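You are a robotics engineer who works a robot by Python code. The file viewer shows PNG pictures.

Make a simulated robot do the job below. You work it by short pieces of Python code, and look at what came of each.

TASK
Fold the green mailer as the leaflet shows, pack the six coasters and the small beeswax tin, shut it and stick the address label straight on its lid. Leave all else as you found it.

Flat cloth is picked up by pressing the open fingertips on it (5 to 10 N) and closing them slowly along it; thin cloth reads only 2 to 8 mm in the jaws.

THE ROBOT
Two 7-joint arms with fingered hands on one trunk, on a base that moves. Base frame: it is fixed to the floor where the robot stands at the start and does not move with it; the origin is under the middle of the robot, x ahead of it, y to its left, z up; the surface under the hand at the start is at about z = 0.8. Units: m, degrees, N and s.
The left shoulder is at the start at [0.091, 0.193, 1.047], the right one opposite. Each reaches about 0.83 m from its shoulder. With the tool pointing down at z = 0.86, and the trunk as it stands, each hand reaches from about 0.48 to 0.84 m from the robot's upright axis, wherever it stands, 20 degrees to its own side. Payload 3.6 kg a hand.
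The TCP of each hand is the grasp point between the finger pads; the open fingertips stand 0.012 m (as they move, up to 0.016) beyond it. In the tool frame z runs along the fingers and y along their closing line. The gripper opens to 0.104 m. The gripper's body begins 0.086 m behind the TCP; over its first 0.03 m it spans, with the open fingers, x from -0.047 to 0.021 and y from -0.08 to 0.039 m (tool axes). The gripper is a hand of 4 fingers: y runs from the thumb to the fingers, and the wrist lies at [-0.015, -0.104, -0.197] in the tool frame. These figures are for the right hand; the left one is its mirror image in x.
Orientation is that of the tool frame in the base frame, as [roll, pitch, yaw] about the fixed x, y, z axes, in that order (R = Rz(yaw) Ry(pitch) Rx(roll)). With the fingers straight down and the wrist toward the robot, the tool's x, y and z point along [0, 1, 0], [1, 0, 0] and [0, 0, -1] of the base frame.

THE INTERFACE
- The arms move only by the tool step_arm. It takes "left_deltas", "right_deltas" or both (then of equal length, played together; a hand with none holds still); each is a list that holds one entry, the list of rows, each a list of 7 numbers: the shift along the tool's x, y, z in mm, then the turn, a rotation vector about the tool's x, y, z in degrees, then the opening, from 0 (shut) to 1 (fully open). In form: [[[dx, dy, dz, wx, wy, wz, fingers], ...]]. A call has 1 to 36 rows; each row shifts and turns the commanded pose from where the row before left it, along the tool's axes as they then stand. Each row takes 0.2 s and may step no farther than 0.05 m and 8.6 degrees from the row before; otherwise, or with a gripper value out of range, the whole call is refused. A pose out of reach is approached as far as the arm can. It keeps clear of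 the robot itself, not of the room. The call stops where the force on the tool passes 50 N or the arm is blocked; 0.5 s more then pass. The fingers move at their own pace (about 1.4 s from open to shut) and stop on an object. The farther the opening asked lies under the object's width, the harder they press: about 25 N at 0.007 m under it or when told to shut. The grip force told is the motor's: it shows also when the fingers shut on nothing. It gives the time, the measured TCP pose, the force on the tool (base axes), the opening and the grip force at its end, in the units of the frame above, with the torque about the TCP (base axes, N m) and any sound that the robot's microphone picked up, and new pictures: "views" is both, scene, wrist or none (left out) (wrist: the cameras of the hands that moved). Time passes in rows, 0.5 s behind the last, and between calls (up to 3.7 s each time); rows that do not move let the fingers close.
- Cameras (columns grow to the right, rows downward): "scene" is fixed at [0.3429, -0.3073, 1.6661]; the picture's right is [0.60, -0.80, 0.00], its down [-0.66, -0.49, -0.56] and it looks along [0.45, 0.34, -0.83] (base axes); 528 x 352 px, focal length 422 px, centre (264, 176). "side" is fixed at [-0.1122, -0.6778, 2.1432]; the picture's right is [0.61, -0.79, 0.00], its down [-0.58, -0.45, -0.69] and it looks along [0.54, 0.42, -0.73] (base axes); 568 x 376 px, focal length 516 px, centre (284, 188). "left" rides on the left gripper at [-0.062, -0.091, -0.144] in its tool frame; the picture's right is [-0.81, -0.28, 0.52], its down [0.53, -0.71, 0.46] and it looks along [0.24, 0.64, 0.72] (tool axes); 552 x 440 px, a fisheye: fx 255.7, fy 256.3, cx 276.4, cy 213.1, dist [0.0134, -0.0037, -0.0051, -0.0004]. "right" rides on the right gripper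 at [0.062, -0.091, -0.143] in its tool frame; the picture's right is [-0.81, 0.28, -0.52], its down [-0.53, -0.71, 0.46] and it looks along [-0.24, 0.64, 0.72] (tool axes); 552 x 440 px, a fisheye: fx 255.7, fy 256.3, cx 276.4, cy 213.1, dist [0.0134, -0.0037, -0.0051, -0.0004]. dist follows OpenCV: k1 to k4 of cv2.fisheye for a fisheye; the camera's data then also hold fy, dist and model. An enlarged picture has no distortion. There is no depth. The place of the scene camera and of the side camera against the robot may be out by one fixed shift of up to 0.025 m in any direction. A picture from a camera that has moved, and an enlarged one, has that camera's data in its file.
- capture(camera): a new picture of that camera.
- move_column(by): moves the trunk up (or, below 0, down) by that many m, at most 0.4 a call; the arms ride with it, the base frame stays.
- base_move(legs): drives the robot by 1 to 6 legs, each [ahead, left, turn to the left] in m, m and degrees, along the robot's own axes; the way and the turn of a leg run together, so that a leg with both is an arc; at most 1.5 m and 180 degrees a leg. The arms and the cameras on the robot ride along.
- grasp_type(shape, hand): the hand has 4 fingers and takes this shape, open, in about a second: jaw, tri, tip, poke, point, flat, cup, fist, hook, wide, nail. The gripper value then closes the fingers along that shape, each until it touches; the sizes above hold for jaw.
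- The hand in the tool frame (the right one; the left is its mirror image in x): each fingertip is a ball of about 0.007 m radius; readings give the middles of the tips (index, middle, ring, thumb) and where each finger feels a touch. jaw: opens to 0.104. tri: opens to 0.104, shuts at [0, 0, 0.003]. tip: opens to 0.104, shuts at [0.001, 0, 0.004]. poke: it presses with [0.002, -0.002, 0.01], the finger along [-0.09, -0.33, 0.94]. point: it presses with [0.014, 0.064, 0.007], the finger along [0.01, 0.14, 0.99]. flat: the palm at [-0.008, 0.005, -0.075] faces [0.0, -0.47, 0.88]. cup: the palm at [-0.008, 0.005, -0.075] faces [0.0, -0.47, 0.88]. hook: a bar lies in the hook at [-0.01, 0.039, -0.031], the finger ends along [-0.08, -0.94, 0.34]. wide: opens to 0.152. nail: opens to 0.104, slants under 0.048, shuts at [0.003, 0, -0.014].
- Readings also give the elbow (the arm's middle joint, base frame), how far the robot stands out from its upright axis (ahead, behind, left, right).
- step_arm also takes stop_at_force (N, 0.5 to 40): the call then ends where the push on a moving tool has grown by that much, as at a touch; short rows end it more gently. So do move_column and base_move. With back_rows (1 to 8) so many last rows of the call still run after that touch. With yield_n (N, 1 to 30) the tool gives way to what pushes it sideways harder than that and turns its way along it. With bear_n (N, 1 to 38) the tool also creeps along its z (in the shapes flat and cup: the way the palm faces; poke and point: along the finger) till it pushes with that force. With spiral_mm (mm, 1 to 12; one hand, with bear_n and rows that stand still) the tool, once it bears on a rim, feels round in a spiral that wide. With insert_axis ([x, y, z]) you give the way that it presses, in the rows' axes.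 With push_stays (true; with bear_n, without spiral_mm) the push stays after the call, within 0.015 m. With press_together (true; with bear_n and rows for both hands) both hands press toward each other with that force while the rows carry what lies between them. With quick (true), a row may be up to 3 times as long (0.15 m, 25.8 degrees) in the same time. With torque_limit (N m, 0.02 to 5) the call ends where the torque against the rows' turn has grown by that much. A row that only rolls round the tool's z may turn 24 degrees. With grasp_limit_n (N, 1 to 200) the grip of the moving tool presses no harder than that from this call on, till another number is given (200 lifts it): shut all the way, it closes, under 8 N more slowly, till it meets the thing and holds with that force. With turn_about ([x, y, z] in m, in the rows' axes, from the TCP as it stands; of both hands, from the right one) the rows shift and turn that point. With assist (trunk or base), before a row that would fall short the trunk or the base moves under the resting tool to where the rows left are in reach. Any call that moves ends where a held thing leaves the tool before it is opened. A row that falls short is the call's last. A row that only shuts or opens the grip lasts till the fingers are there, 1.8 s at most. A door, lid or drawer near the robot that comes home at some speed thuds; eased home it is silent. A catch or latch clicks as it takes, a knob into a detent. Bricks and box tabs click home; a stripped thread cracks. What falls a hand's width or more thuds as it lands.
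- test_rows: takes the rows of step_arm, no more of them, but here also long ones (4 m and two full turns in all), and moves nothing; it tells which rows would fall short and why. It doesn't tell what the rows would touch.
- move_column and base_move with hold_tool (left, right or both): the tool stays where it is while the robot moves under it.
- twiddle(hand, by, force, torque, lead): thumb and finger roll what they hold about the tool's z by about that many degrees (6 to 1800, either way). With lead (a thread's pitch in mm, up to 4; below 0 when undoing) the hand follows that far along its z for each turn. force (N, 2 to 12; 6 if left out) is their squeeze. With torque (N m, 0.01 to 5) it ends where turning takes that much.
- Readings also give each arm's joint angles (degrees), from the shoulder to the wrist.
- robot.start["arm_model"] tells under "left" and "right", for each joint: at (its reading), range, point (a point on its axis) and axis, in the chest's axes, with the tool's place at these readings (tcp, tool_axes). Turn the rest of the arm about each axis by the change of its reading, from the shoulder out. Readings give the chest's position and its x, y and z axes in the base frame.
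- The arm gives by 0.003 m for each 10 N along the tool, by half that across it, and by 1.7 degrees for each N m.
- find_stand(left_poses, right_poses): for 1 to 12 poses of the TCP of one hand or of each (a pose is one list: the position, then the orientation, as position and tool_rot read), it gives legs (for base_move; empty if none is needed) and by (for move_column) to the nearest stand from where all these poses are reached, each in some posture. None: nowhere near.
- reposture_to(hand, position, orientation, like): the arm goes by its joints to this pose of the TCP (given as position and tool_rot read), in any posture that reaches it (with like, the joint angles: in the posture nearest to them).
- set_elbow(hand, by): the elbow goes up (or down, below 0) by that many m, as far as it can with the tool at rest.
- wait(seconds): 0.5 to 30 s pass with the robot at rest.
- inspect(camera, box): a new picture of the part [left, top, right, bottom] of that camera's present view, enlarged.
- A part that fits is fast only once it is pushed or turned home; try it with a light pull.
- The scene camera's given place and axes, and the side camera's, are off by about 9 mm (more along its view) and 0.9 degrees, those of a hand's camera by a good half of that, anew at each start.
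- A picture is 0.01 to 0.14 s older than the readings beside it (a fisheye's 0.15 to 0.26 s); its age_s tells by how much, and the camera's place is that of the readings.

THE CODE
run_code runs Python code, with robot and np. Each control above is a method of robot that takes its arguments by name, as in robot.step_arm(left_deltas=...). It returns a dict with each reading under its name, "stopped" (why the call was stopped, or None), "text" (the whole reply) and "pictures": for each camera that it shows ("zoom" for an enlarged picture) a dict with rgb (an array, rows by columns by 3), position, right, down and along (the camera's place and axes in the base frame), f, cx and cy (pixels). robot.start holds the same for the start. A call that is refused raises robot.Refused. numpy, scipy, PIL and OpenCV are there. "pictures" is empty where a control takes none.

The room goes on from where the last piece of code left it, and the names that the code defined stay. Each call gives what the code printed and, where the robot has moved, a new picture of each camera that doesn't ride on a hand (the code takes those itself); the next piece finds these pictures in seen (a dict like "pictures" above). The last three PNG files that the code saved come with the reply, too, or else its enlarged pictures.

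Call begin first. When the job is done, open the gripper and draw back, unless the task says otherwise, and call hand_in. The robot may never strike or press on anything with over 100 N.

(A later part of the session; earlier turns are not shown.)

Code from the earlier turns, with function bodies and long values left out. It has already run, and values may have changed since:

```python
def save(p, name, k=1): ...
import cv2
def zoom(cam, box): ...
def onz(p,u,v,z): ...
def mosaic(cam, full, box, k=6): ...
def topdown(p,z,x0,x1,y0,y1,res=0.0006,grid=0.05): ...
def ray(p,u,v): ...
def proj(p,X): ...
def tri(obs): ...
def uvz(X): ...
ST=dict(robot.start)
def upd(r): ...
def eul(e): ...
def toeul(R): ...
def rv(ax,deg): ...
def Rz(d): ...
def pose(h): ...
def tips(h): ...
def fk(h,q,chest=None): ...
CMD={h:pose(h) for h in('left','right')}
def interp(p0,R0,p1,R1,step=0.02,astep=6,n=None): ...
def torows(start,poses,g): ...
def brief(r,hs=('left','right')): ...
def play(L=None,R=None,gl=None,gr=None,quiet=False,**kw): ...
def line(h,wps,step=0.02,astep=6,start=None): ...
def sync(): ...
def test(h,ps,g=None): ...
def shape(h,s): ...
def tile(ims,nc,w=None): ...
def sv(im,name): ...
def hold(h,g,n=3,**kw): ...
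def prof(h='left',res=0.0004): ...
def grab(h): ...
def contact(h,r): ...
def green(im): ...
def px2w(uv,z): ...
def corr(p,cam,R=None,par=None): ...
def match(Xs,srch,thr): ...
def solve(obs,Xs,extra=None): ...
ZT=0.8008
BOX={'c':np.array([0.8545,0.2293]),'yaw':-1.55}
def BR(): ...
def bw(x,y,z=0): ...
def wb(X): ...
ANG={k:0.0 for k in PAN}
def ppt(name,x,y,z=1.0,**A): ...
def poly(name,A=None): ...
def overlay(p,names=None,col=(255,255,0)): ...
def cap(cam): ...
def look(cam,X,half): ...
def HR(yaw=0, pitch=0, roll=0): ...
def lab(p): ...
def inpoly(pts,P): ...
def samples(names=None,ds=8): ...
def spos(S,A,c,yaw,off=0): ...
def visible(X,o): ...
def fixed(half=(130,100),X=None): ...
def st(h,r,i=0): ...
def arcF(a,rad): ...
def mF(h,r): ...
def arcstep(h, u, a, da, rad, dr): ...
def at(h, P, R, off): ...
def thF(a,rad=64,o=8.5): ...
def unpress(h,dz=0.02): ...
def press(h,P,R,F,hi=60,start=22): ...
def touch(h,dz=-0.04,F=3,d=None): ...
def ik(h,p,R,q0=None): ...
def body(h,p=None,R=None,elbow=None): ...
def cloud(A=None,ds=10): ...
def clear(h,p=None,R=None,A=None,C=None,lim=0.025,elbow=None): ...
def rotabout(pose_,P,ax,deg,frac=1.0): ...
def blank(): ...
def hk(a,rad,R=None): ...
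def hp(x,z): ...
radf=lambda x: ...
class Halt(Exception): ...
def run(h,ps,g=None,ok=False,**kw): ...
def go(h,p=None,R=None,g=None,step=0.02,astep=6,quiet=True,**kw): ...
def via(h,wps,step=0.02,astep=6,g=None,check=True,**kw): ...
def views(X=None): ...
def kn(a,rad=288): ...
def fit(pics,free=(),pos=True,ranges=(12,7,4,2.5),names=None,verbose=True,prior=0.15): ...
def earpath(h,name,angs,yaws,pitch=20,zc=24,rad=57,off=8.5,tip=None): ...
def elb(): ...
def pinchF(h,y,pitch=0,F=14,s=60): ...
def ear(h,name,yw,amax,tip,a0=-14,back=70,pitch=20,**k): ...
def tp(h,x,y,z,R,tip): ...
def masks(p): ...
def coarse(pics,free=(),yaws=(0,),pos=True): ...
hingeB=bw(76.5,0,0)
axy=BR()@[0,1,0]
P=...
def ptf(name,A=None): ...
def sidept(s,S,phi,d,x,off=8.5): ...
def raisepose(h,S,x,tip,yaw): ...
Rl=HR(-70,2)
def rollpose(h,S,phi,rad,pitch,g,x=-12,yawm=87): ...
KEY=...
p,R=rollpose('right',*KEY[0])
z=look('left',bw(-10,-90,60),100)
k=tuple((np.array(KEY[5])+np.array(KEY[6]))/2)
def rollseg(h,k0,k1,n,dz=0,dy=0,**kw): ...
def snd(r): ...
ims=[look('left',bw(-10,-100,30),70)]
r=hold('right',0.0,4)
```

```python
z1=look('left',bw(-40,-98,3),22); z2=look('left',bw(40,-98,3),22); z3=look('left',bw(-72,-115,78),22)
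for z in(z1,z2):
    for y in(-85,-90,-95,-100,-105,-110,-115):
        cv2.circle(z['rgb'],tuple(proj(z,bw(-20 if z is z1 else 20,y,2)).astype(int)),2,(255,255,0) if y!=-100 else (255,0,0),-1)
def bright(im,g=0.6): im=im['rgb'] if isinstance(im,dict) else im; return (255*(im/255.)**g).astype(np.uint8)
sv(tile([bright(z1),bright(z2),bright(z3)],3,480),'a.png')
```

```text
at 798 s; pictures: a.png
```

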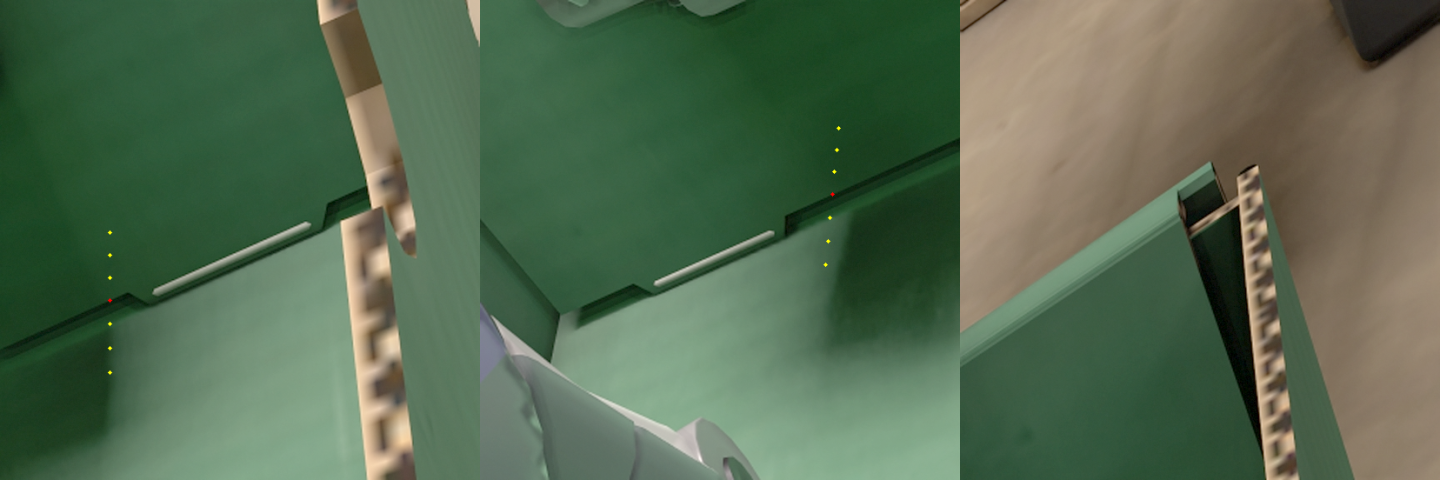

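```python
P0=CMD['right']; piv=bw(-14,-121.5,48); axx=BR()@[1,0,0]
a=0
for a1 in(4,8,12):
    ps=[rotabout(P0,piv,axx,x) for x in np.linspace(a,a1,5)[1:]]; a=a1
    r=run('right',ps+ps[-1:]*3,quiet=True); print(a,r['right_gripper_width'],r['right_finger_force'],snd(r),mF('right',r).round(1),mF('left',r).round(1),r['right_ft_torque'])
    if r['right_gripper_width']<0.009: break
z1=look('left',bw(-10,-100,30),70); z3=look('left',bw(-72,-115,78),22)
sv(tile([bright(z1),bright(z3)],2,450),'a.png')
```

```text
4 0.0164 25.1 [] [-0.4 -2.8  5.3] [-2.9  1.4 18.6] [-0.03, 0.07, 0.05]
8 0.0164 25.3 [] [ 0.1 -4.4  4. ] [-2.7  1.2 19.6] [-0.08, 0.07, 0.05]
12 0.0132 25.4 [] [-0.5 -5.   2. ] [-2.2  1.6 19.4] [-0.12, 0.07, 0.1]
at 804 s; pictures: scene, side, a.png
```

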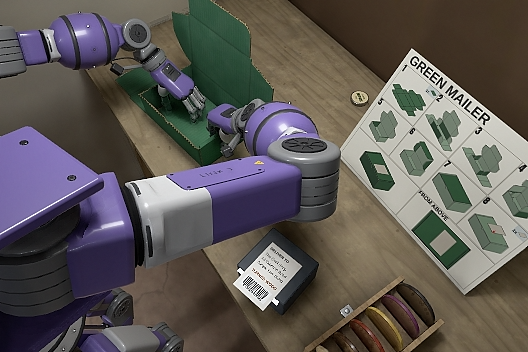

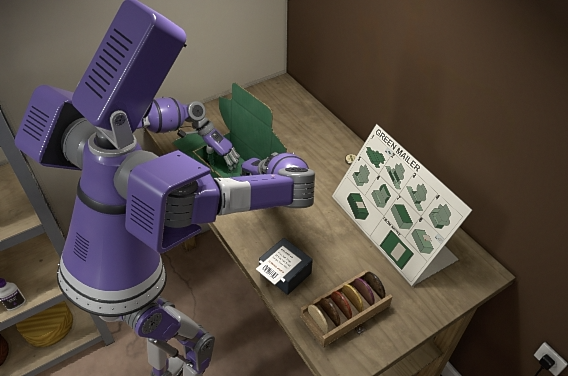

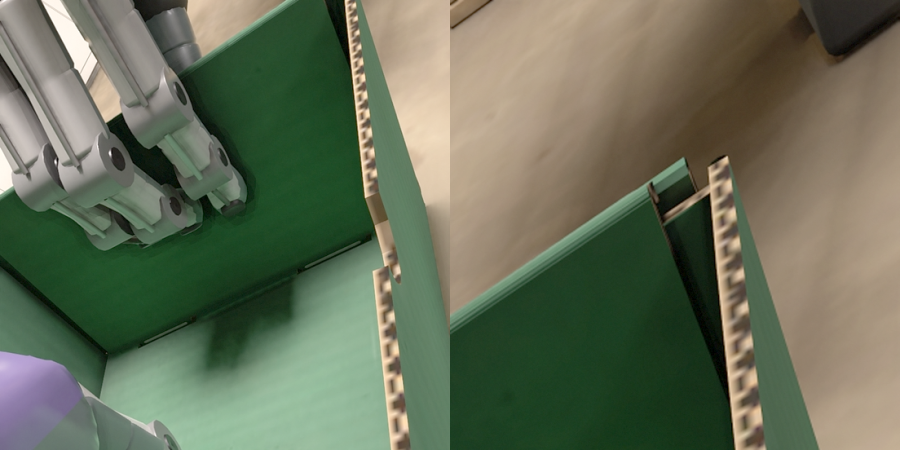

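```python
for a1 in(15,18,21):
    ps=[rotabout(P0,piv,axx,x) for x in np.linspace(a,a1,5)[1:]]; ps=[(p+BR()@[0,-0.0003*(a1-12),0],R) for p,R in ps]; a=a1
    r=run('right',ps+ps[-1:]*3,quiet=True); print(a,r['right_gripper_width'],r['right_finger_force'],snd(r),mF('right',r).round(1),mF('left',r).round(1),r['right_ft_torque']); st('right',r)
    if r['right_gripper_width']<0.0085 or snd(r): break
z1=look('left',bw(-10,-100,30),70); z3=look('left',bw(-40,-110,3),25)
sv(tile([bright(z1),bright(z3)],2,450),'a.png')
```

```text
15 0.0127 25.0 [] [-0.2 -4.   2.2] [-2.4  1.7 19.4] [-0.14, 0.04, 0.09]
   tcp [ -12.9 -117.4   48.6] tip [ -19.3 -107.6   47.8] F [-0.1 -4.1  1.9] touch [array([ -18.9, -113. ,   47.6]), array([  -1.9, -111.8,   49.5]), array([  14.2, -112. ,   53.1]), array([ -13.6, -121. ,   45.5])]
18 0.0111 25.1 [] [ 0.6 -3.5  1.6] [-3.3  1.7 19.2] [-0.15, 0.11, 0.13]
   tcp [ -13.  -117.6   49. ] tip [ -19.4 -107.7   48.8] F [ 0.8 -4.3  2.3] touch [array([ -19.1, -112. ,   48.5]), array([  -2.5, -112.6,   50.4]), array([  14.4, -111.5,   53. ]), array([ -13.6, -121.8,   44.9])]
21 0.0108 24.7 [] [ 1.3 -2.2  1.1] [-2.7  1.9 19.7] [-0.19, 0.09, 0.16]
   tcp [ -13.3 -118.    49.1] tip [ -19.7 -108.2   49.4] F [ 0.3 -2.6 -0.3] touch [array([ -18.7, -112.2,   48.3]), array([  -1.8, -112.9,   50.3]), array([  14.6, -112.2,   54.6]), array([ -13.9, -122.3,   44.5])]
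at 808 s; pictures: scene, side, a.png
```

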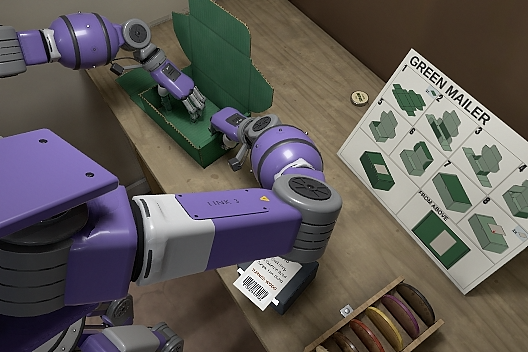

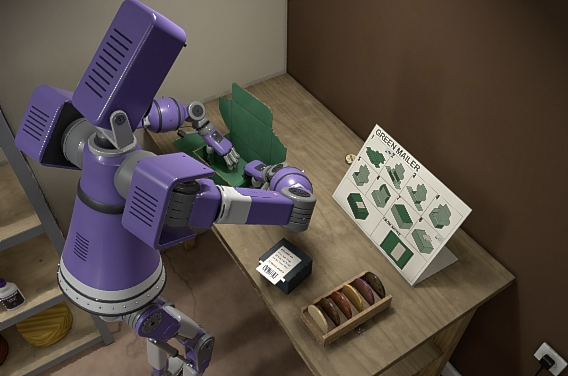

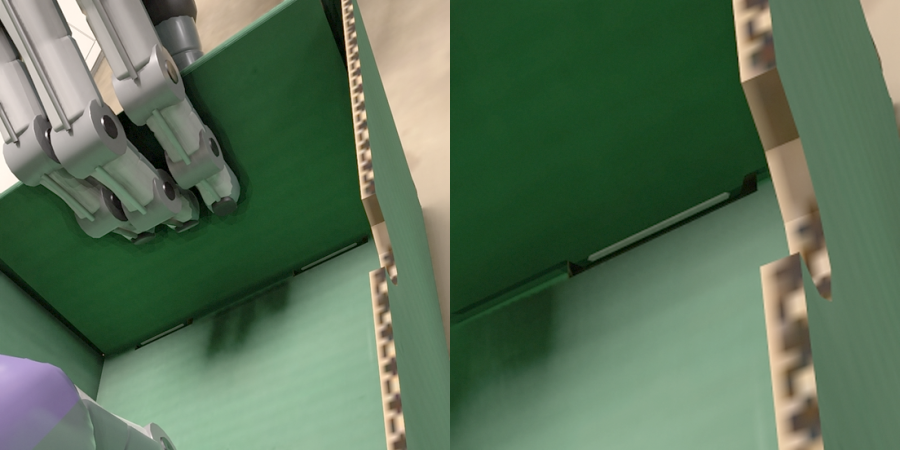

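```python
for a1 in(14,8,3,-2):
    ps=[rotabout(P0,piv,axx,x) for x in np.linspace(a,a1,5)[1:]]; ps=[(p+BR()@[0,-0.0035,0],R) for p,R in ps]; a=a1
    r=run('right',ps+ps[-1:]*3,quiet=True); print(a,r['right_gripper_width'],r['right_finger_force'],snd(r),mF('right',r).round(1),r['right_ft_torque'])
    if snd(r): break
st('right',r)
z1=look('left',bw(-10,-100,30),70); z3=look('left',bw(-40,-110,3),25)
sv(tile([bright(z1),bright(z3)],2,450),'a.png')
```

```text
14 0.0109 25.5 [] [-0.1 -0.6  3.6] [-0.09, 0.04, 0.1]
8 0.0109 24.9 [] [-0.   0.6  3.1] [-0.05, 0.04, 0.1]
3 0.0091 25.1 [] [0.5 1.5 4.8] [0.04, -0.01, 0.05]
-2 0.0079 25.1 [] [-0.2  2.4  5. ] [0.02, -0.02, 0.03]
   tcp [ -12.  -117.3   48.7] tip [ -18.3 -110.9   45.2] F [-0.1  2.8  3.9] touch [array([ -18.9, -114.3,   45.9]), array([  -2.6, -113.5,   47. ]), array([  15.5, -113.3,   50.3]), array([ -13. , -122.9,   47.1])]
at 814 s; pictures: scene, side, a.png
```

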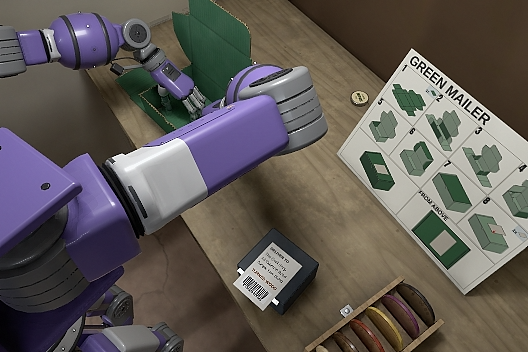

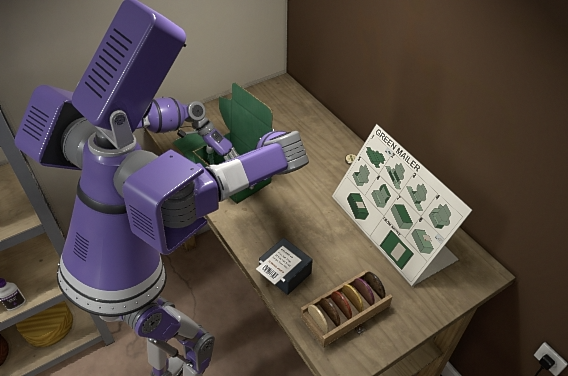

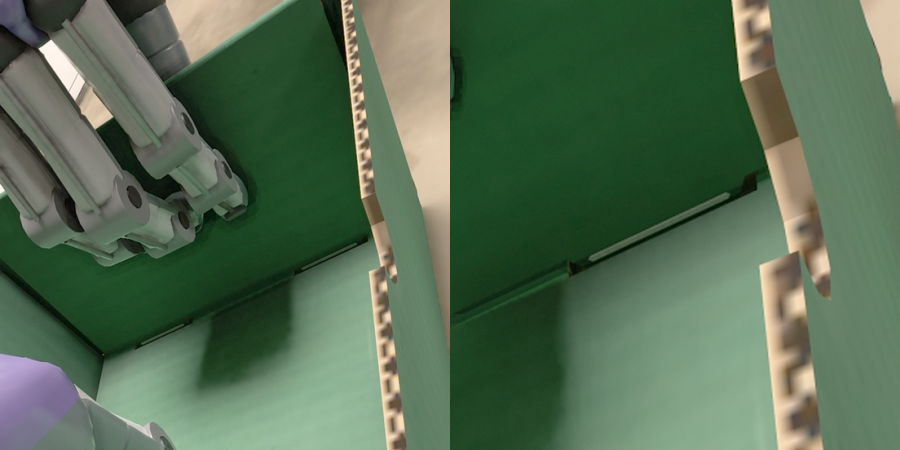

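```python
r=run('right',[CMD['right']]*6,[0.1,0.14,0.18,0.22,0.22,0.22],quiet=True); print(r['right_gripper_width'],snd(r)); st('right',r)
z1=look('left',bw(-10,-100,30),70); z3=look('left',bw(-40,-110,3),25)
sv(tile([bright(z1),bright(z3)],2,450),'a.png')
```

```text
0.0215 []
   tcp [ -12.  -115.6   51.8] tip [-17.2 -97.1  45.7] F [ 0.  -0.1  0.2] touch []
at 817 s; pictures: scene, side, a.png
```

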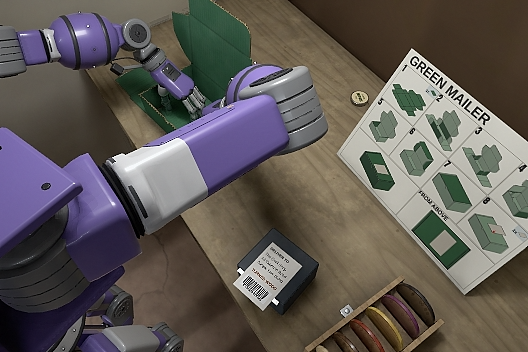

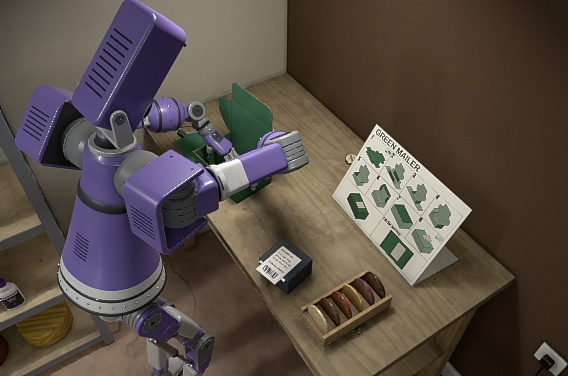

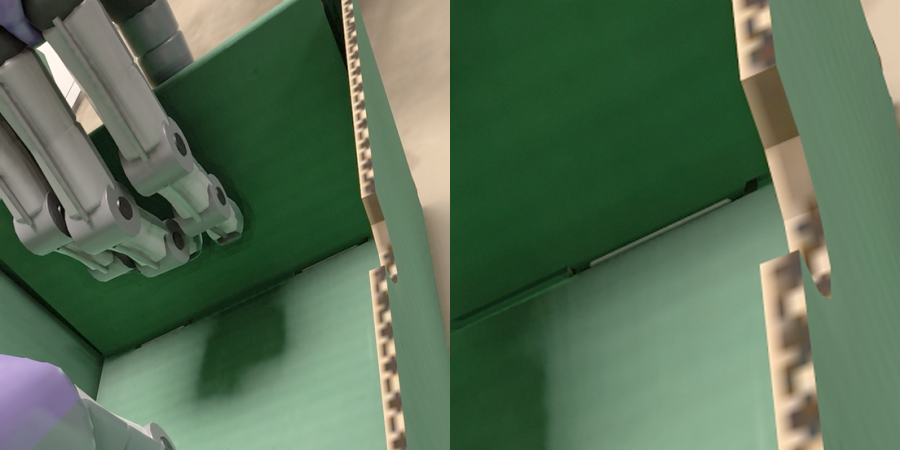

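```python
go('right',CMD['right'][0]+[0,0,0.06],step=0.01); hold('right',0.0,2,grasp_limit_n=12)
Rp=HR(0,8)
Rp=HR(87,5); go('right',bw(-10,-117,110),Rp); print(wb(tips('right')).round(1))
r=touch('right',-0.03,3); st('right',r); z0=wb(pose('right')[0])[2]
r=run('right',[CMD['right']]*8,bear_n=12,quiet=True); st('right',r); print(snd(r))
ims=[bright(look('left',bw(-40,-110,3),25))]
unpress('right',0.02); ims.append(bright(look('left',bw(40,-110,3),25)))
ANG.update(Sr=90,Rr=90,Ir=90,Fr=90,Br=90)
pics=views(bw(0,-60,60)); fit(pics,['F','B','Sr','lid'])
sv(tile(ims+[overlay(pics[3])],3,400),'a.png')
```

```text
[[ -17.2 -110.9  108.2]
 [  -0.1 -114.4  108.5]
 [  15.5 -115.1  111.7]
 [ -10.1 -118.6  109.4]]
   tcp [ -10.9 -117.6   93.5] tip [ -16.5 -110.7   90. ] F [0.3 0.1 1.4] touch []
   tcp [ -10.7 -117.    93.3] tip [ -16.2 -110.1   89.9] F [-1.6 -3.2 11.2] touch [None, None, None, array([ -12.8, -119. ,   85.5])]
['heard: click, click']
fit [0.8284 0.2582] -10.55 {'F': 86.7, 'B': 85.2, 'Sr': 91.1, 'lid': 0.3} n 891 inl 551
at 827 s; pictures: scene, side, a.png
```

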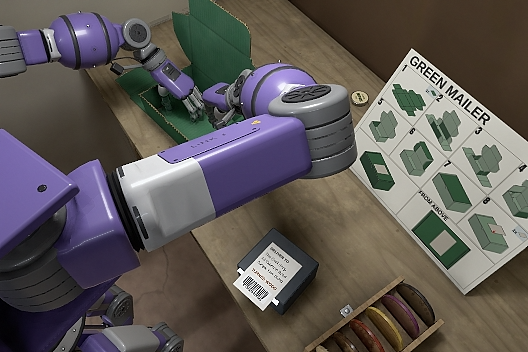

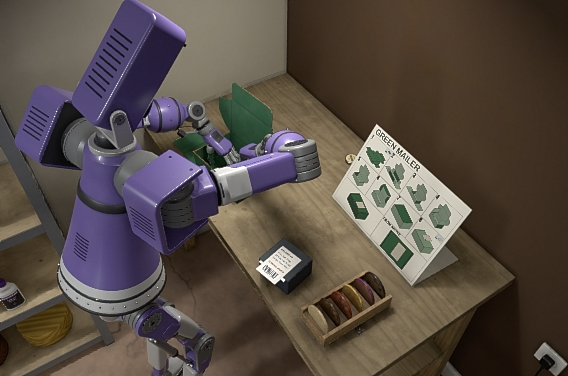

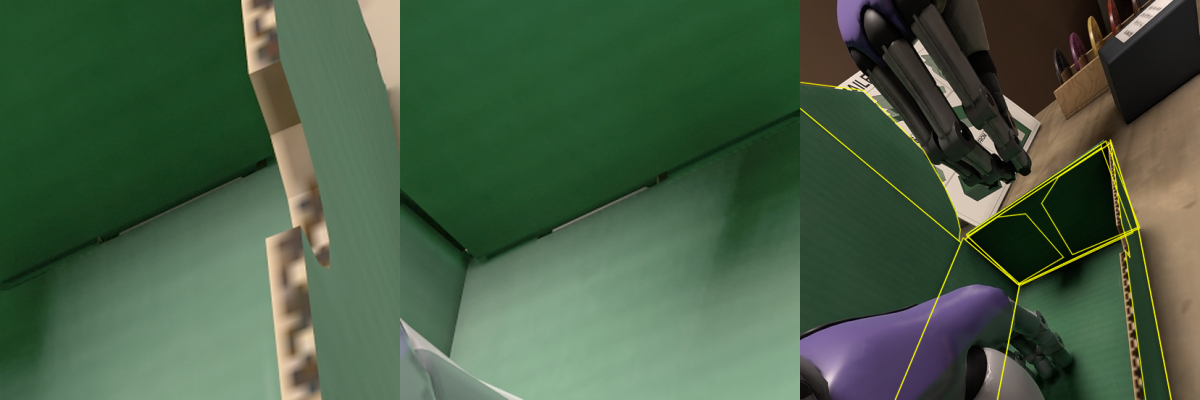

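```python
unpress('left'); via('left',[(bw(-12,52,130),None),(bw(-30,230,170),HR(-55,5))]); elb()
Rp=HR(90,0)
go('right',bw(-10,-117,110),Rp,g=0.3); go('right',bw(-10,-117,58),step=0.01); r=hold('right',0.0,2,grasp_limit_n=22); st('right',r)
p,R=CMD['right']; c0=bw(0,0,0); c1=np.array([0.81,0.135,ZT]); dy=17
def carry(h,c1,dy,n=24,lift=0.001):
    p,R=CMD[h]; c0=bw(0,0,0); out=[]
    for t in np.linspace(0,1,n+1)[1:]:
        Q=Rz(dy*t); out.append((c0+(c1-c0)*t+Q@(p-c0)+[0,0,lift*min(1,4*t,4*(1-t))],Q@R))
    return out
ps=carry('right',c1,dy); print(test('right',ps)[:300]); print(clear('right',*ps[-1],C=(np.zeros((1,3)),np.array(['x'])),lim=0.05))
r=run('right',ps,quiet=True); BOX['c']=c1[:2].copy(); BOX['yaw']+=dy; st('right',r)
hold('right',0.3,4); go('right',CMD['right'][0]+[0,0,0.075],step=0.012); elb()
pics=views(bw(0,30,60)); coarse(pics,yaws=(0,-6)); fit(pics,['F','B','lid','Fl','Bl'])
sv(tile([overlay(p) for p in pics],4,380),'a.png')
```

```text
elbows L uvz [0.297 0.721 1.179] R [0.6422, -0.164, 1.2634]
   tcp [ -10.4 -117.4   58.5] tip [ -16.8 -109.1   54.3] F [-0.7 -0.3 -0.1] touch [array([ -16.6, -113.2,   53.8]), array([  -0.1, -114.5,   55.7]), array([  17.2, -115.7,   58.7]), array([ -11. , -123.3,   55.8])]
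every row is in reach
right fingertips at the last pose, as now bent (base frame): [[0.806, 0.024, 0.856], [0.823, 0.026, 0.857], [0.839, 0.027, 0.86], [0.813, 0.006, 0.858]]
{}
   tcp [  -9.9 -117.3   59.4] tip [ -18.  -108.5   55.2] F [-0.2  1.2  1.1] touch [array([ -19.4, -113.2,   55.7]), array([  -0.4, -114.9,   56.5]), array([  16.7, -117. ,   61. ]), array([ -11.4, -123. ,   56.6])]
  elbows L uvz [0.298 0.72  1.18 ] R [0.6097, -0.2196, 1.2523]
fit [0.824  0.1334] -1.63 {'F': 87.5, 'B': 85.6, 'lid': 0.1, 'Fl': 94.0, 'Bl': 91.6} n 1234 inl 786
at 846 s; pictures: scene, side, a.png
```

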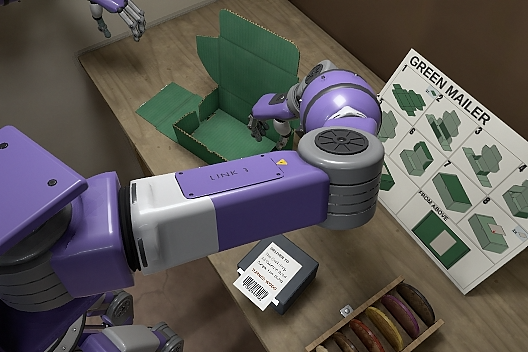

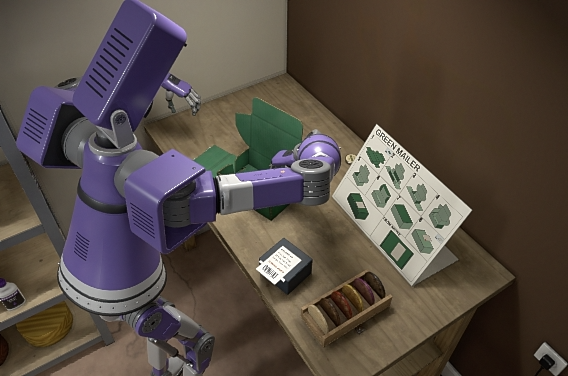

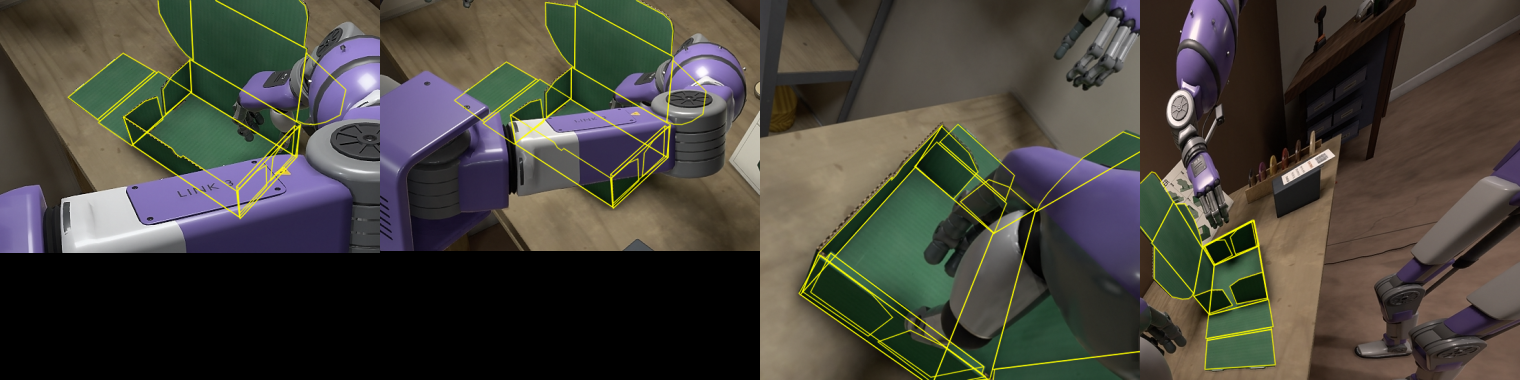

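```python
r=upd(robot.base_move(legs=[[0.045,-0.005,0]],hold_tool='both')); r=upd(robot.move_column(by=-0.035,hold_tool='both')); sync(); print(ST['robot x, y, heading'],ST['chest position']); elb()
via('right',[(bw(-55,-80,140),HR(45,2)),(bw(-79,-38,135),HR(4,2))],g=0.4); elb()
shape('left','nail'); hold('left',0.4,6); THL=np.array(ST['left_fingertips'][3]); print(THL)
Rl=HR(-88,22)
via('left',[tp('left',-40,318,110,HR(-70,15),THL),tp('left',-40,318,62,Rl,THL)]); elb()
fit(views(bw(0,30,60)),['F','B'])
P=bw(*ppt('F',-76.5-60,-38)); go('right',P,HR(4,2),step=0.01); r=hold('right',0.0,2,grasp_limit_n=14); st('right',r)
P0=CMD['right']; hingeB=bw(76.5,0,0); axy=BR()@[0,1,0]
ps=[rotabout(P0,hingeB,axy,x,1) for x in np.arange(1.5,16.6,1.5)]
r=run('right',ps+ps[-1:]*2,quiet=True); print(mF('right',r),snd(r))
ANG['base']=16; pics=views(bw(0,100,60)); coarse(pics,['base'],yaws=(0,)); fit(pics,['base','F','B','lid','Sl'])
sv(tile([overlay(p) for p in pics],4,380),'a.png')
print(ppt('Il',-45,286.5),ppt('Il',-45,220),wb(tips('left')))
```

```text
[0.376, 0.1464, 0.4] [0.4011, 0.1451, 1.2627]
  elbows L uvz [0.287 0.755 1.171] R [0.6421, -0.2694, 1.2432]
right hand would fall short: row 4, 5 (row 4: joint 5, 7 at its end (1 is at the shoulder); short by 0.01 m and 7.0 degrees; another posture of the arm reaches the last pose; with assist the robot looks for a place from which the rows are in reach)
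right fingertips at the last pose, as now bent (base frame): [[0.767, 0.105, 0.933], [0.768, 0.088, 0.933], [0.768, 0.072, 0.937], [0.72, 0.097, 0.932]]
Traceback (most recent call last):
  File "code76", line 2, in <module>
    via('right',[(bw(-55,-80,140),HR(45,2)),(bw(-79,-38,135),HR(4,2))],g=0.4); elb()
    ~~~^^^^^^^^^^^^^^^^^^^^^^^^^^^^^^^^^^^^^^^^^^^^^^^^^^^^^^^^^^^^^^^^^^^^^^
  File "code39", line 11, in via
    if 'every row' not in t: print(t); raise Halt('test')
                                       ^^^^^^^^^^^^^^^^^^
Halt: test
at 850 s; pictures: scene, side
```

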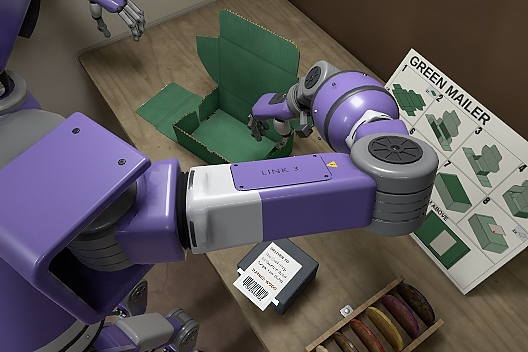

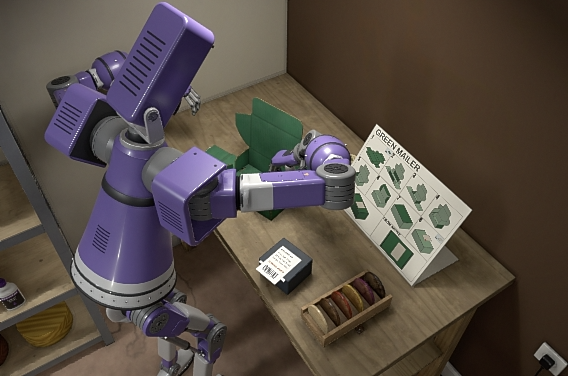

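```python
via('right',[(bw(-60,-200,190),HR(80,5))],g=0.4)
def jpath(h,p,R,like,n=30):
    q0=np.array(ST[h+'_joint angles']); q1,e=ik(h,p,R,like); print('q0',q0,'q1',q1.round(),round(e,1))
    C=cloud(); worst={}; out=[]
    for t in np.linspace(0,1,n+1):
        a,B_,pts=fk(h,q0+(q1-q0)*t); out.append((a,B_))
        for k,v in clear(h,a,B_,C=C,elbow=pts[3],lim=0.04).items(): worst[k]=min(v,worst.get(k,99))
    T=np.array([wb(a) for a,b in out]); print('tcp range',T.min(0).round(),T.max(0).round(),worst)
    return q1,out
pt,Rt=bw(-70,-150,190),HR(35,5)
q1,out=jpath('right',pt,Rt,[85,50,-90,125,25,-70,70]); blank()
```

```text
q0 [ 115.5   77.2 -112.9  116.5  -60.5   45.5  123. ] q1 [ 90.  77. -89. 142.  44. -49.  46.] 0.0
tcp range [ -70. -202.  190.] [ 12. -94. 290.] {}
at 851 s; pictures: scene, side, a.png
```

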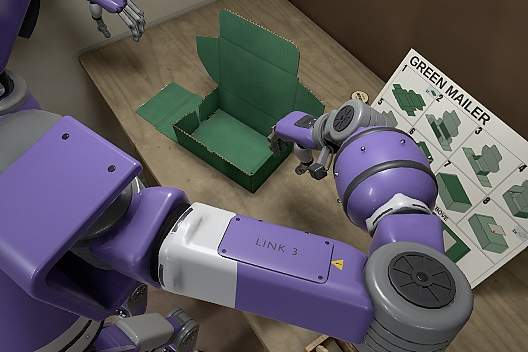

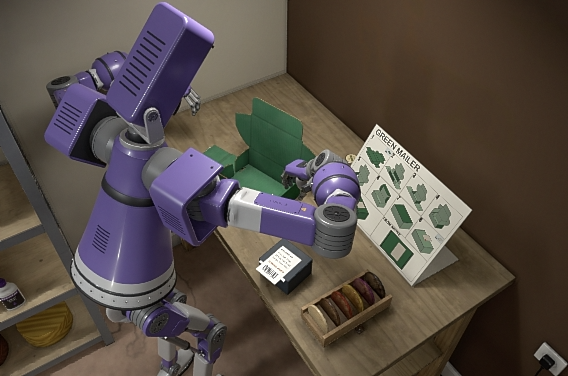

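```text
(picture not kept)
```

```python
def repost(h,p,R,like):
    q1,out=jpath(h,p,R,like)
    r=upd(robot.reposture_to(hand=h,position=[float(x) for x in p],orientation=[float(x) for x in toeul(R)],like=[float(x) for x in q1])); CMD[h]=pose(h); brief(r,[h]); return r
repost('right',bw(-65,-110,170),HR(35,5),[85,50,-90,125,25,-70,70])
via('right',[(bw(-79,-38,130),HR(4,2))],g=0.4); elb()
shape('left','nail'); hold('left',0.4,6); THL=np.array(ST['left_fingertips'][3]); print(THL)
Rl=HR(-88,22)
via('left',[tp('left',-40,318,110,HR(-70,15),THL),tp('left',-40,318,62,Rl,THL)]); elb()
fit(views(bw(0,30,60)),['F','B'])
P=bw(*ppt('F',-76.5-60,-38)); go('right',P,HR(4,2),step=0.01); r=hold('right',0.0,2,grasp_limit_n=14); st('right',r)
P0=CMD['right']; hingeB=bw(76.5,0,0); axy=BR()@[0,1,0]
ps=[rotabout(P0,hingeB,axy,x,1) for x in np.arange(1.5,16.6,1.5)]
r=run('right',ps+ps[-1:]*2,quiet=True); print(mF('right',r),snd(r))
ANG['base']=16; pics=views(bw(0,100,60)); coarse(pics,['base'],yaws=(0,)); fit(pics,['base','F','B','lid','Sl'])
sv(tile([overlay(p) for p in pics],4,380),'a.png')
print(ppt('Il',-45,286.5),ppt('Il',-45,220),wb(tips('left')))
```

```text
q0 [ 115.5   77.2 -112.9  116.5  -60.5   45.5  123. ] q1 [ 88.  67. -91. 140.  36. -54.  54.] 0.0
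tcp range [ -65. -202.  170.] [ 11. -70. 276.] {}
  right p [0.7552, 0.0261, 0.9705] e [174.9, -0.1, 123.5] F [-0.2, 0.7, -0.1] w 0.0402 gf 0.0 q [85.5, 67.1, -88.4, 140.2, 36.2, -54.6, 53.1]
  elbows L uvz [0.286 0.758 1.17 ] R [0.6409, -0.2144, 1.1037]
[-0.0008 -0.0291 -0.0141]
  elbows L uvz [0.317 0.721 1.096] R [0.6409, -0.2144, 1.1037]
fit [0.8251 0.1327] -1.33 {'F': 86.2, 'B': 85.9} n 967 inl 585
   tcp [-79.5 -39.3  59.4] tip [-74.  -33.   55.9] F [0.4 0.6 0.4] touch [array([-77.5, -33.6,  55.2]), array([-78.3, -50.4,  55.4]), array([-78.6, -66.1,  59.3]), array([-81.4, -39.1,  55.8])]
[ 0.2718 -0.0737  0.11  ] []
fit [0.8281 0.1327] -3.39 {'base': 16.3, 'F': 85.9, 'B': 87.1, 'lid': -1.7, 'Sl': 0.8} n 857 inl 523
[-39.1663 286.4819  37.3562] [-39.4411 219.9891  36.4149] [[-52.2625 263.6977  83.0278]
 [-44.4266 305.6295 101.7537]
 [-29.2457 313.7739 107.706 ]
 [-55.7038 316.845   61.6173]]
at 868 s; pictures: scene, side, a.png
```

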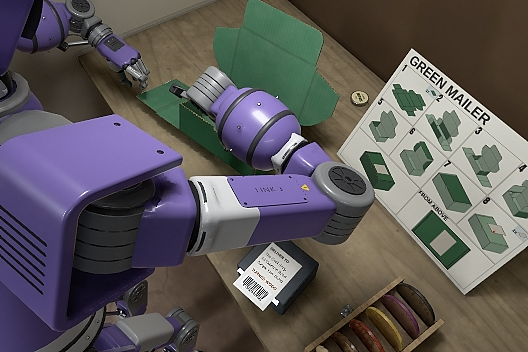

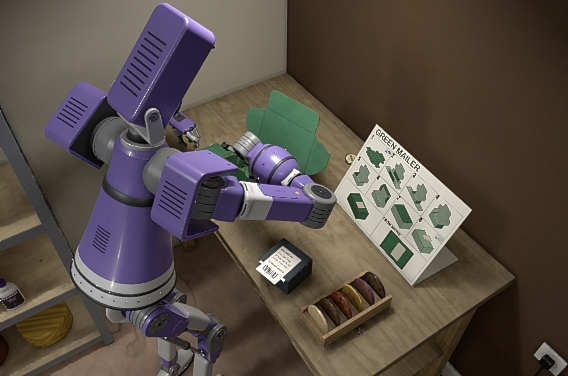

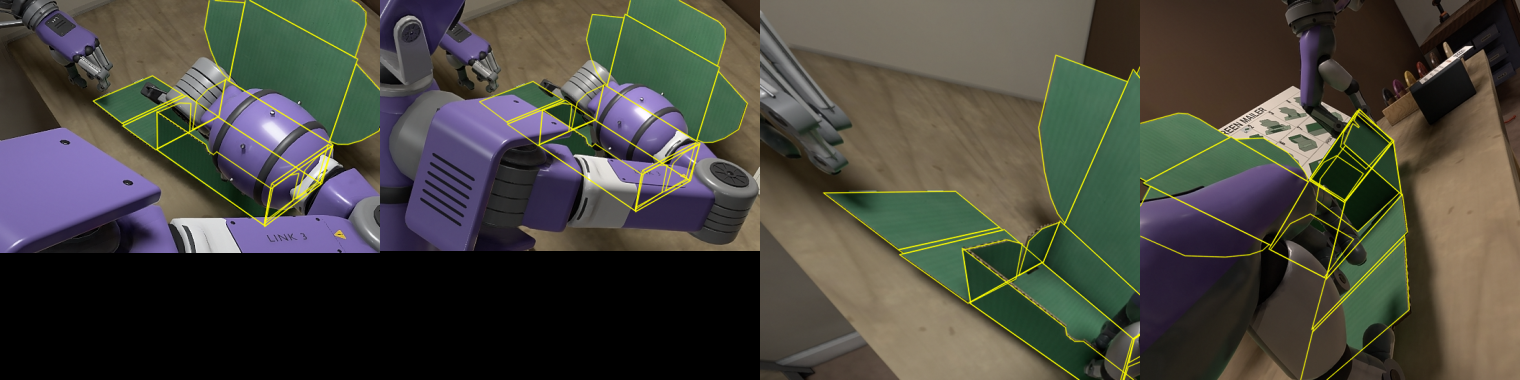

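```python
Rl=HR(-88,22); xs_=-40
wps=[tp('left',xs_,312,62,Rl,THL),tp('left',xs_,306,26,Rl,THL),tp('left',xs_,277,26,Rl,THL)]
via('left',wps[:2],0.008); print(wb(tips('left')).round(1)); r=via('left',wps[2:],0.005); st('left',r,3); elb()
ps=[rotabout(P0,hingeB,axy,x,1) for x in np.arange(15,-0.1,-1.5)]
r=run('right',ps+ps[-1:]*2,quiet=True)
r=run('right',[CMD['right']]*8,bear_n=8,push_stays=True,quiet=True); st('right',r); st('left',r,3); print(mF('left',r),mF('right',r))
ANG.update(base=0,Sl=8,Rl=3,Il=3); pics=views(bw(0,100,60)); fit(pics,['F','B','Sl','Il','Fl','Bl'])
print(wb(tips('left')[3]),sidept(1,9,8,7,-42))
sv(tile([overlay(p) for p in pics[::2]]+[look('left',tips('left')[3],70)],3,380),'a.png')
```

```text
[[-39.5 254.3  48.4]
 [-30.5 295.9  67.2]
 [-15.1 303.6  73.2]
 [-41.4 307.5  27. ]]
   tcp [-40.  245.4  22.7] tip [-42.1 277.6  24.8] F [0.1 0.6 0.3] touch []
  elbows L uvz [0.342 0.703 1.073] R [0.6512, -0.2072, 1.1176]
   tcp [-81.2 -40.   58.3] tip [-75.7 -33.3  54.9] F [-0.5  1.4 10.3] touch [array([-79.8, -33.8,  54.2]), array([-81.4, -51.1,  55. ]), array([-81.3, -67.4,  57.4]), array([-83.1, -41.5,  55.6])]
   tcp [-40.4 245.4  22.5] tip [-43.9 277.   25. ] F [-0.5 -0.8 -1.6] touch [None, None, None, array([-43.3, 275.4,  33.1])]
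[-0.0699  0.1662 -0.51  ] [-0.1185  1.155   6.56  ]
fit [0.8256 0.1316] -4.48 {'F': 86.0, 'B': 87.1, 'Sl': 8.9, 'Il': 5.0, 'Fl': 97.5, 'Bl': 91.4} n 1220 inl 817
[-46.8117 277.438   25.0229] [-42.     277.6819  28.0213]
at 876 s; pictures: scene, side, a.png
```

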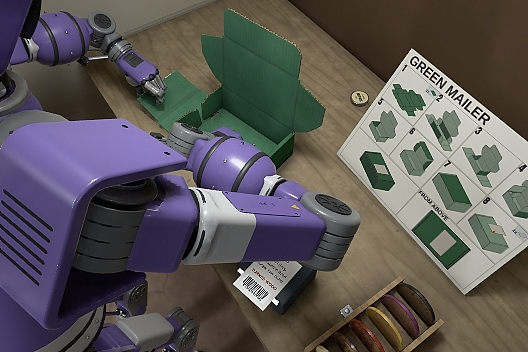

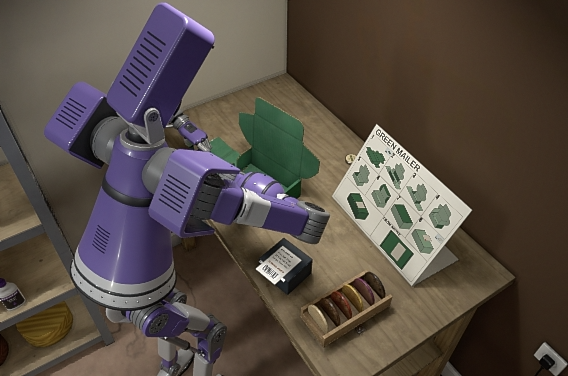

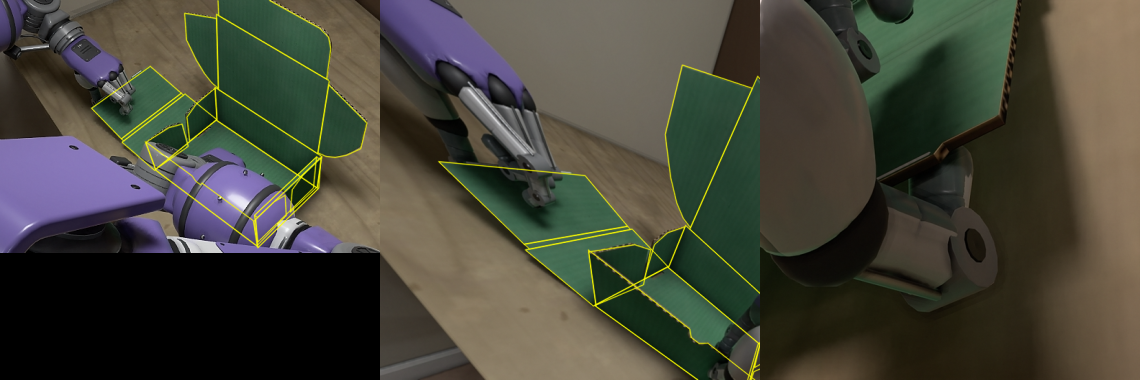

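```python
S=9; ok=True
for S1 in(25,45,65,80):
    ps=[raisepose('left',x,-42,THL,-88) for x in np.arange(S+1,S1+0.1,2 if S>9 else 1.5)]+[raisepose('left',S1,-42,THL,-88)]; S=S1
    r=run('left',ps+ps[-1:]*2,quiet=True); st('left',r,3); elb()
    ANG.update(Sl=S,Rl=8,Il=8); pics=views(bw(0,130,80)); fit(pics,['Sl','Il']); print(mF('left',r),mF('right',r))
    if abs(ANG['Sl']-S)>8 or np.linalg.norm(mF('left',r))>3.5: ok=False; break
if ok:
    R=HR(-88,10); last=(80,16)
    for S1,ph in((90,16),(90,34)):
        ps=[(at('left',bw(*sidept(1,a,b,19,-42)),R,THL),R) for a,b in np.linspace(last,(S1,ph),7)[1:]]; last=(S1,ph)
        r=run('left',ps+ps[-1:]*2,quiet=True); st('left',r,3); print(mF('left',r))
    ANG.update(Sl=90,Rl=17,Il=17)
z=look('right',bw(-30,120,80),90)
sv(tile([overlay(pics[0]),overlay(z),z],3,380),'a.png')
```

```text
tcp [-41.5 218.2  75.1] tip [-45.7 251.   79.8] F [-0.6  1.4 -0.8] touch [None, None, None, array([-45.8, 245.8,  84.1])]
  elbows L uvz [0.334 0.72  1.091] R [0.6259, -0.2091, 1.079]
fit [0.8255 0.1315] -4.41 {'Sl': 26.9, 'Il': 9.1} n 1348 inl 936
[-0.2939  1.211  -0.2   ] [-0.7737 -0.8921  7.47  ]
   tcp [-42.4 183.8 106.7] tip [-46.6 216.2 113.4] F [-0.5  0.8  0.3] touch [None, None, None, array([-46. , 209.3, 116.9])]
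  elbows L uvz [0.336 0.727 1.101] R [0.6259, -0.2091, 1.079]
fit [0.8256 0.1311] -4.55 {'Sl': 45.0, 'Il': 9.7} n 1323 inl 973
[-0.2323  0.5232  0.03  ] [-0.7689 -0.4224  7.34  ]
   tcp [-41.1 143.  130.9] tip [-44.9 174.1 140.3] F [-0.   0.1 -0.3] touch [None, None, None, array([-44.6, 165.9, 141.4])]
  elbows L uvz [0.356 0.723 1.102] R [0.6259, -0.2091, 1.079]
fit [0.8257 0.1311] -4.57 {'Sl': 64.5, 'Il': 8.3} n 1282 inl 813
[ 0.1424  0.6033 -0.42  ] [-0.3059 -0.5662  7.37  ]
   tcp [-41.2 106.1 139.2] tip [-46.4 137.4 149.1] F [0.2 0.2 0.3] touch [None, None, None, array([-44.1, 130.8, 143.5])]
  elbows L uvz [0.375 0.714 1.102] R [0.6225, -0.2097, 1.0818]
fit [0.8256 0.1317] -4.62 {'Sl': 78.9, 'Il': 10.8} n 1228 inl 820
[0.7063 0.8195 0.25  ] [0.4753 0.4497 7.29  ]
   tcp [-41.1  80.4 139.7] tip [-43.8 111.4 149.1] F [-0.1  0.7  0.7] touch [None, None, None, array([-41.2, 105.7, 142.7])]
[-0.5061  1.1731  0.17  ]
   tcp [-40.9  62.4 133.3] tip [-44.1  92.5 143.3] F [0.3 1.6 2.3] touch [None, None, None, array([-40.9,  85.9, 136.1])]
[0.1754 1.6796 0.71  ]
at 891 s; pictures: scene, side, a.png
```

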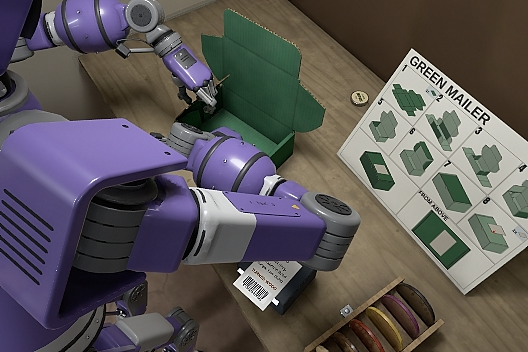

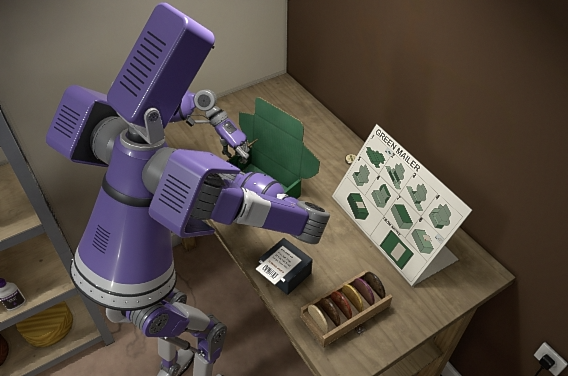

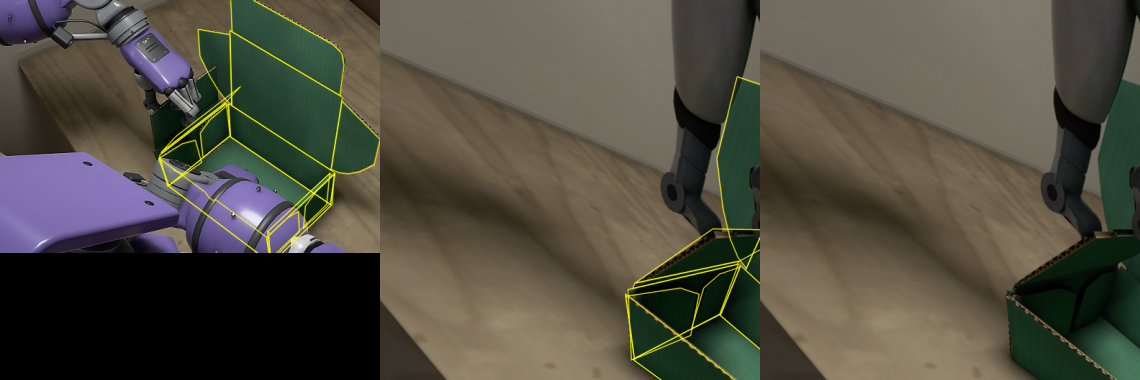

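```python
R=HR(-88,10)
pts=list(np.linspace((90,34),(85,22),5)[1:])+list(np.linspace((85,22),(62,18),8)[1:])
ps=[(at('left',bw(*sidept(1,a,b,19,-42)),R,THL),R) for a,b in pts]
r=run('left',ps+ps[-1:]*2,quiet=True)
p,R_=CMD['left']; go('left',p+BR()@[0,0.015,0.045],step=0.006); go('left',CMD['left'][0]+BR()@[0,0.15,0.0]); elb()
CMD['right']=pose('right'); hold('right',0.4,4); go('right',CMD['right'][0]+[0,0,0.07]); Rr=HR(68,1)
via('right',[(bw(-55,-50,135),HR(35,2)),(bw(-10,-46,125),Rr)],g=0.62)
r=press('right',bw(-10,-46,0),Rr,22,60); st('right',r); print(clear('right',lim=0.03)); elb()
shape('left','jaw'); hold('left',0.62,5)
ANG.update(Sl=57,Rl=10,Il=10); pics=views(bw(0,100,60)); coarse(pics,['Sl','Il'],pos=False); fit(pics,['F','B','Sl','Il','Fl','Bl','lid'])
q=None
for k in KEY:
    p,R=rollpose('left',*k); q,e=ik('left',p,R,q); el=fk('left',q)[2][3]
    print(k,q.round(),round(e,1),uvz(el).round(2),clear('left',p,R,A={'Sl':k[0],'Rl':k[1]/2,'Il':k[1]/2},elbow=el,lim=0.02))
sv(tile([overlay(p) for p in pics],4,380),'a.png')
```

```text
elbows L uvz [0.318 0.753 1.156] R [0.6237, -0.2117, 1.0818]
   tcp [ -9.3 -45.2  14.7] tip [-0.6 -7.  10.8] F [-1.8 -2.1 21.9] touch [None, array([ 13.5, -11.8,   2.7]), None, array([-30.3, -86. ,   3.6])]
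{'thenar-Rr': 21}
  elbows L uvz [0.319 0.75  1.151] R [0.6428, -0.2371, 1.1382]
fit [0.8251 0.1312] -4.71 {'F': 88.1, 'B': 86.5, 'Sl': 59.8, 'Il': -1.0, 'Fl': 96.6, 'Bl': 91.4, 'lid': -1.0} n 1067 inl 773
(50, 24, 60, 35, 0.62) [  55.   45.  -40.   61.  129.  -86. -101.] 0.0 [0.36 0.7  1.08] {}
(90, 26, 60, 35, 0.62) [ 53.  44. -42.  80. 126. -71. -88.] 0.0 [0.36 0.7  1.07] {}
(90, 60, 60, 33, 0.62) [ 53.  41. -45.  81. 122. -67. -87.] 0.0 [0.37 0.69 1.06] {}
(90, 90, 58, 26, 0.62) [ 54.  40. -49.  82. 114. -63. -82.] 0.0 [0.38 0.68 1.06] {}
(90, 120, 56, 9, 0.51) [ 61.  40. -57.  88.  96. -62. -65.] 0.0 [0.4  0.69 1.07] {}
(90, 150, 50, -3, 0.31) [ 65.  38. -62.  90.  84. -66. -54.] 0.0 [0.42 0.68 1.08] {}
(90, 178, 44, -3, 0.08) [ 64.  39. -62.  89.  85. -65. -57.] 0.0 [0.41 0.68 1.08] {}
at 914 s; pictures: scene, side, a.png
```

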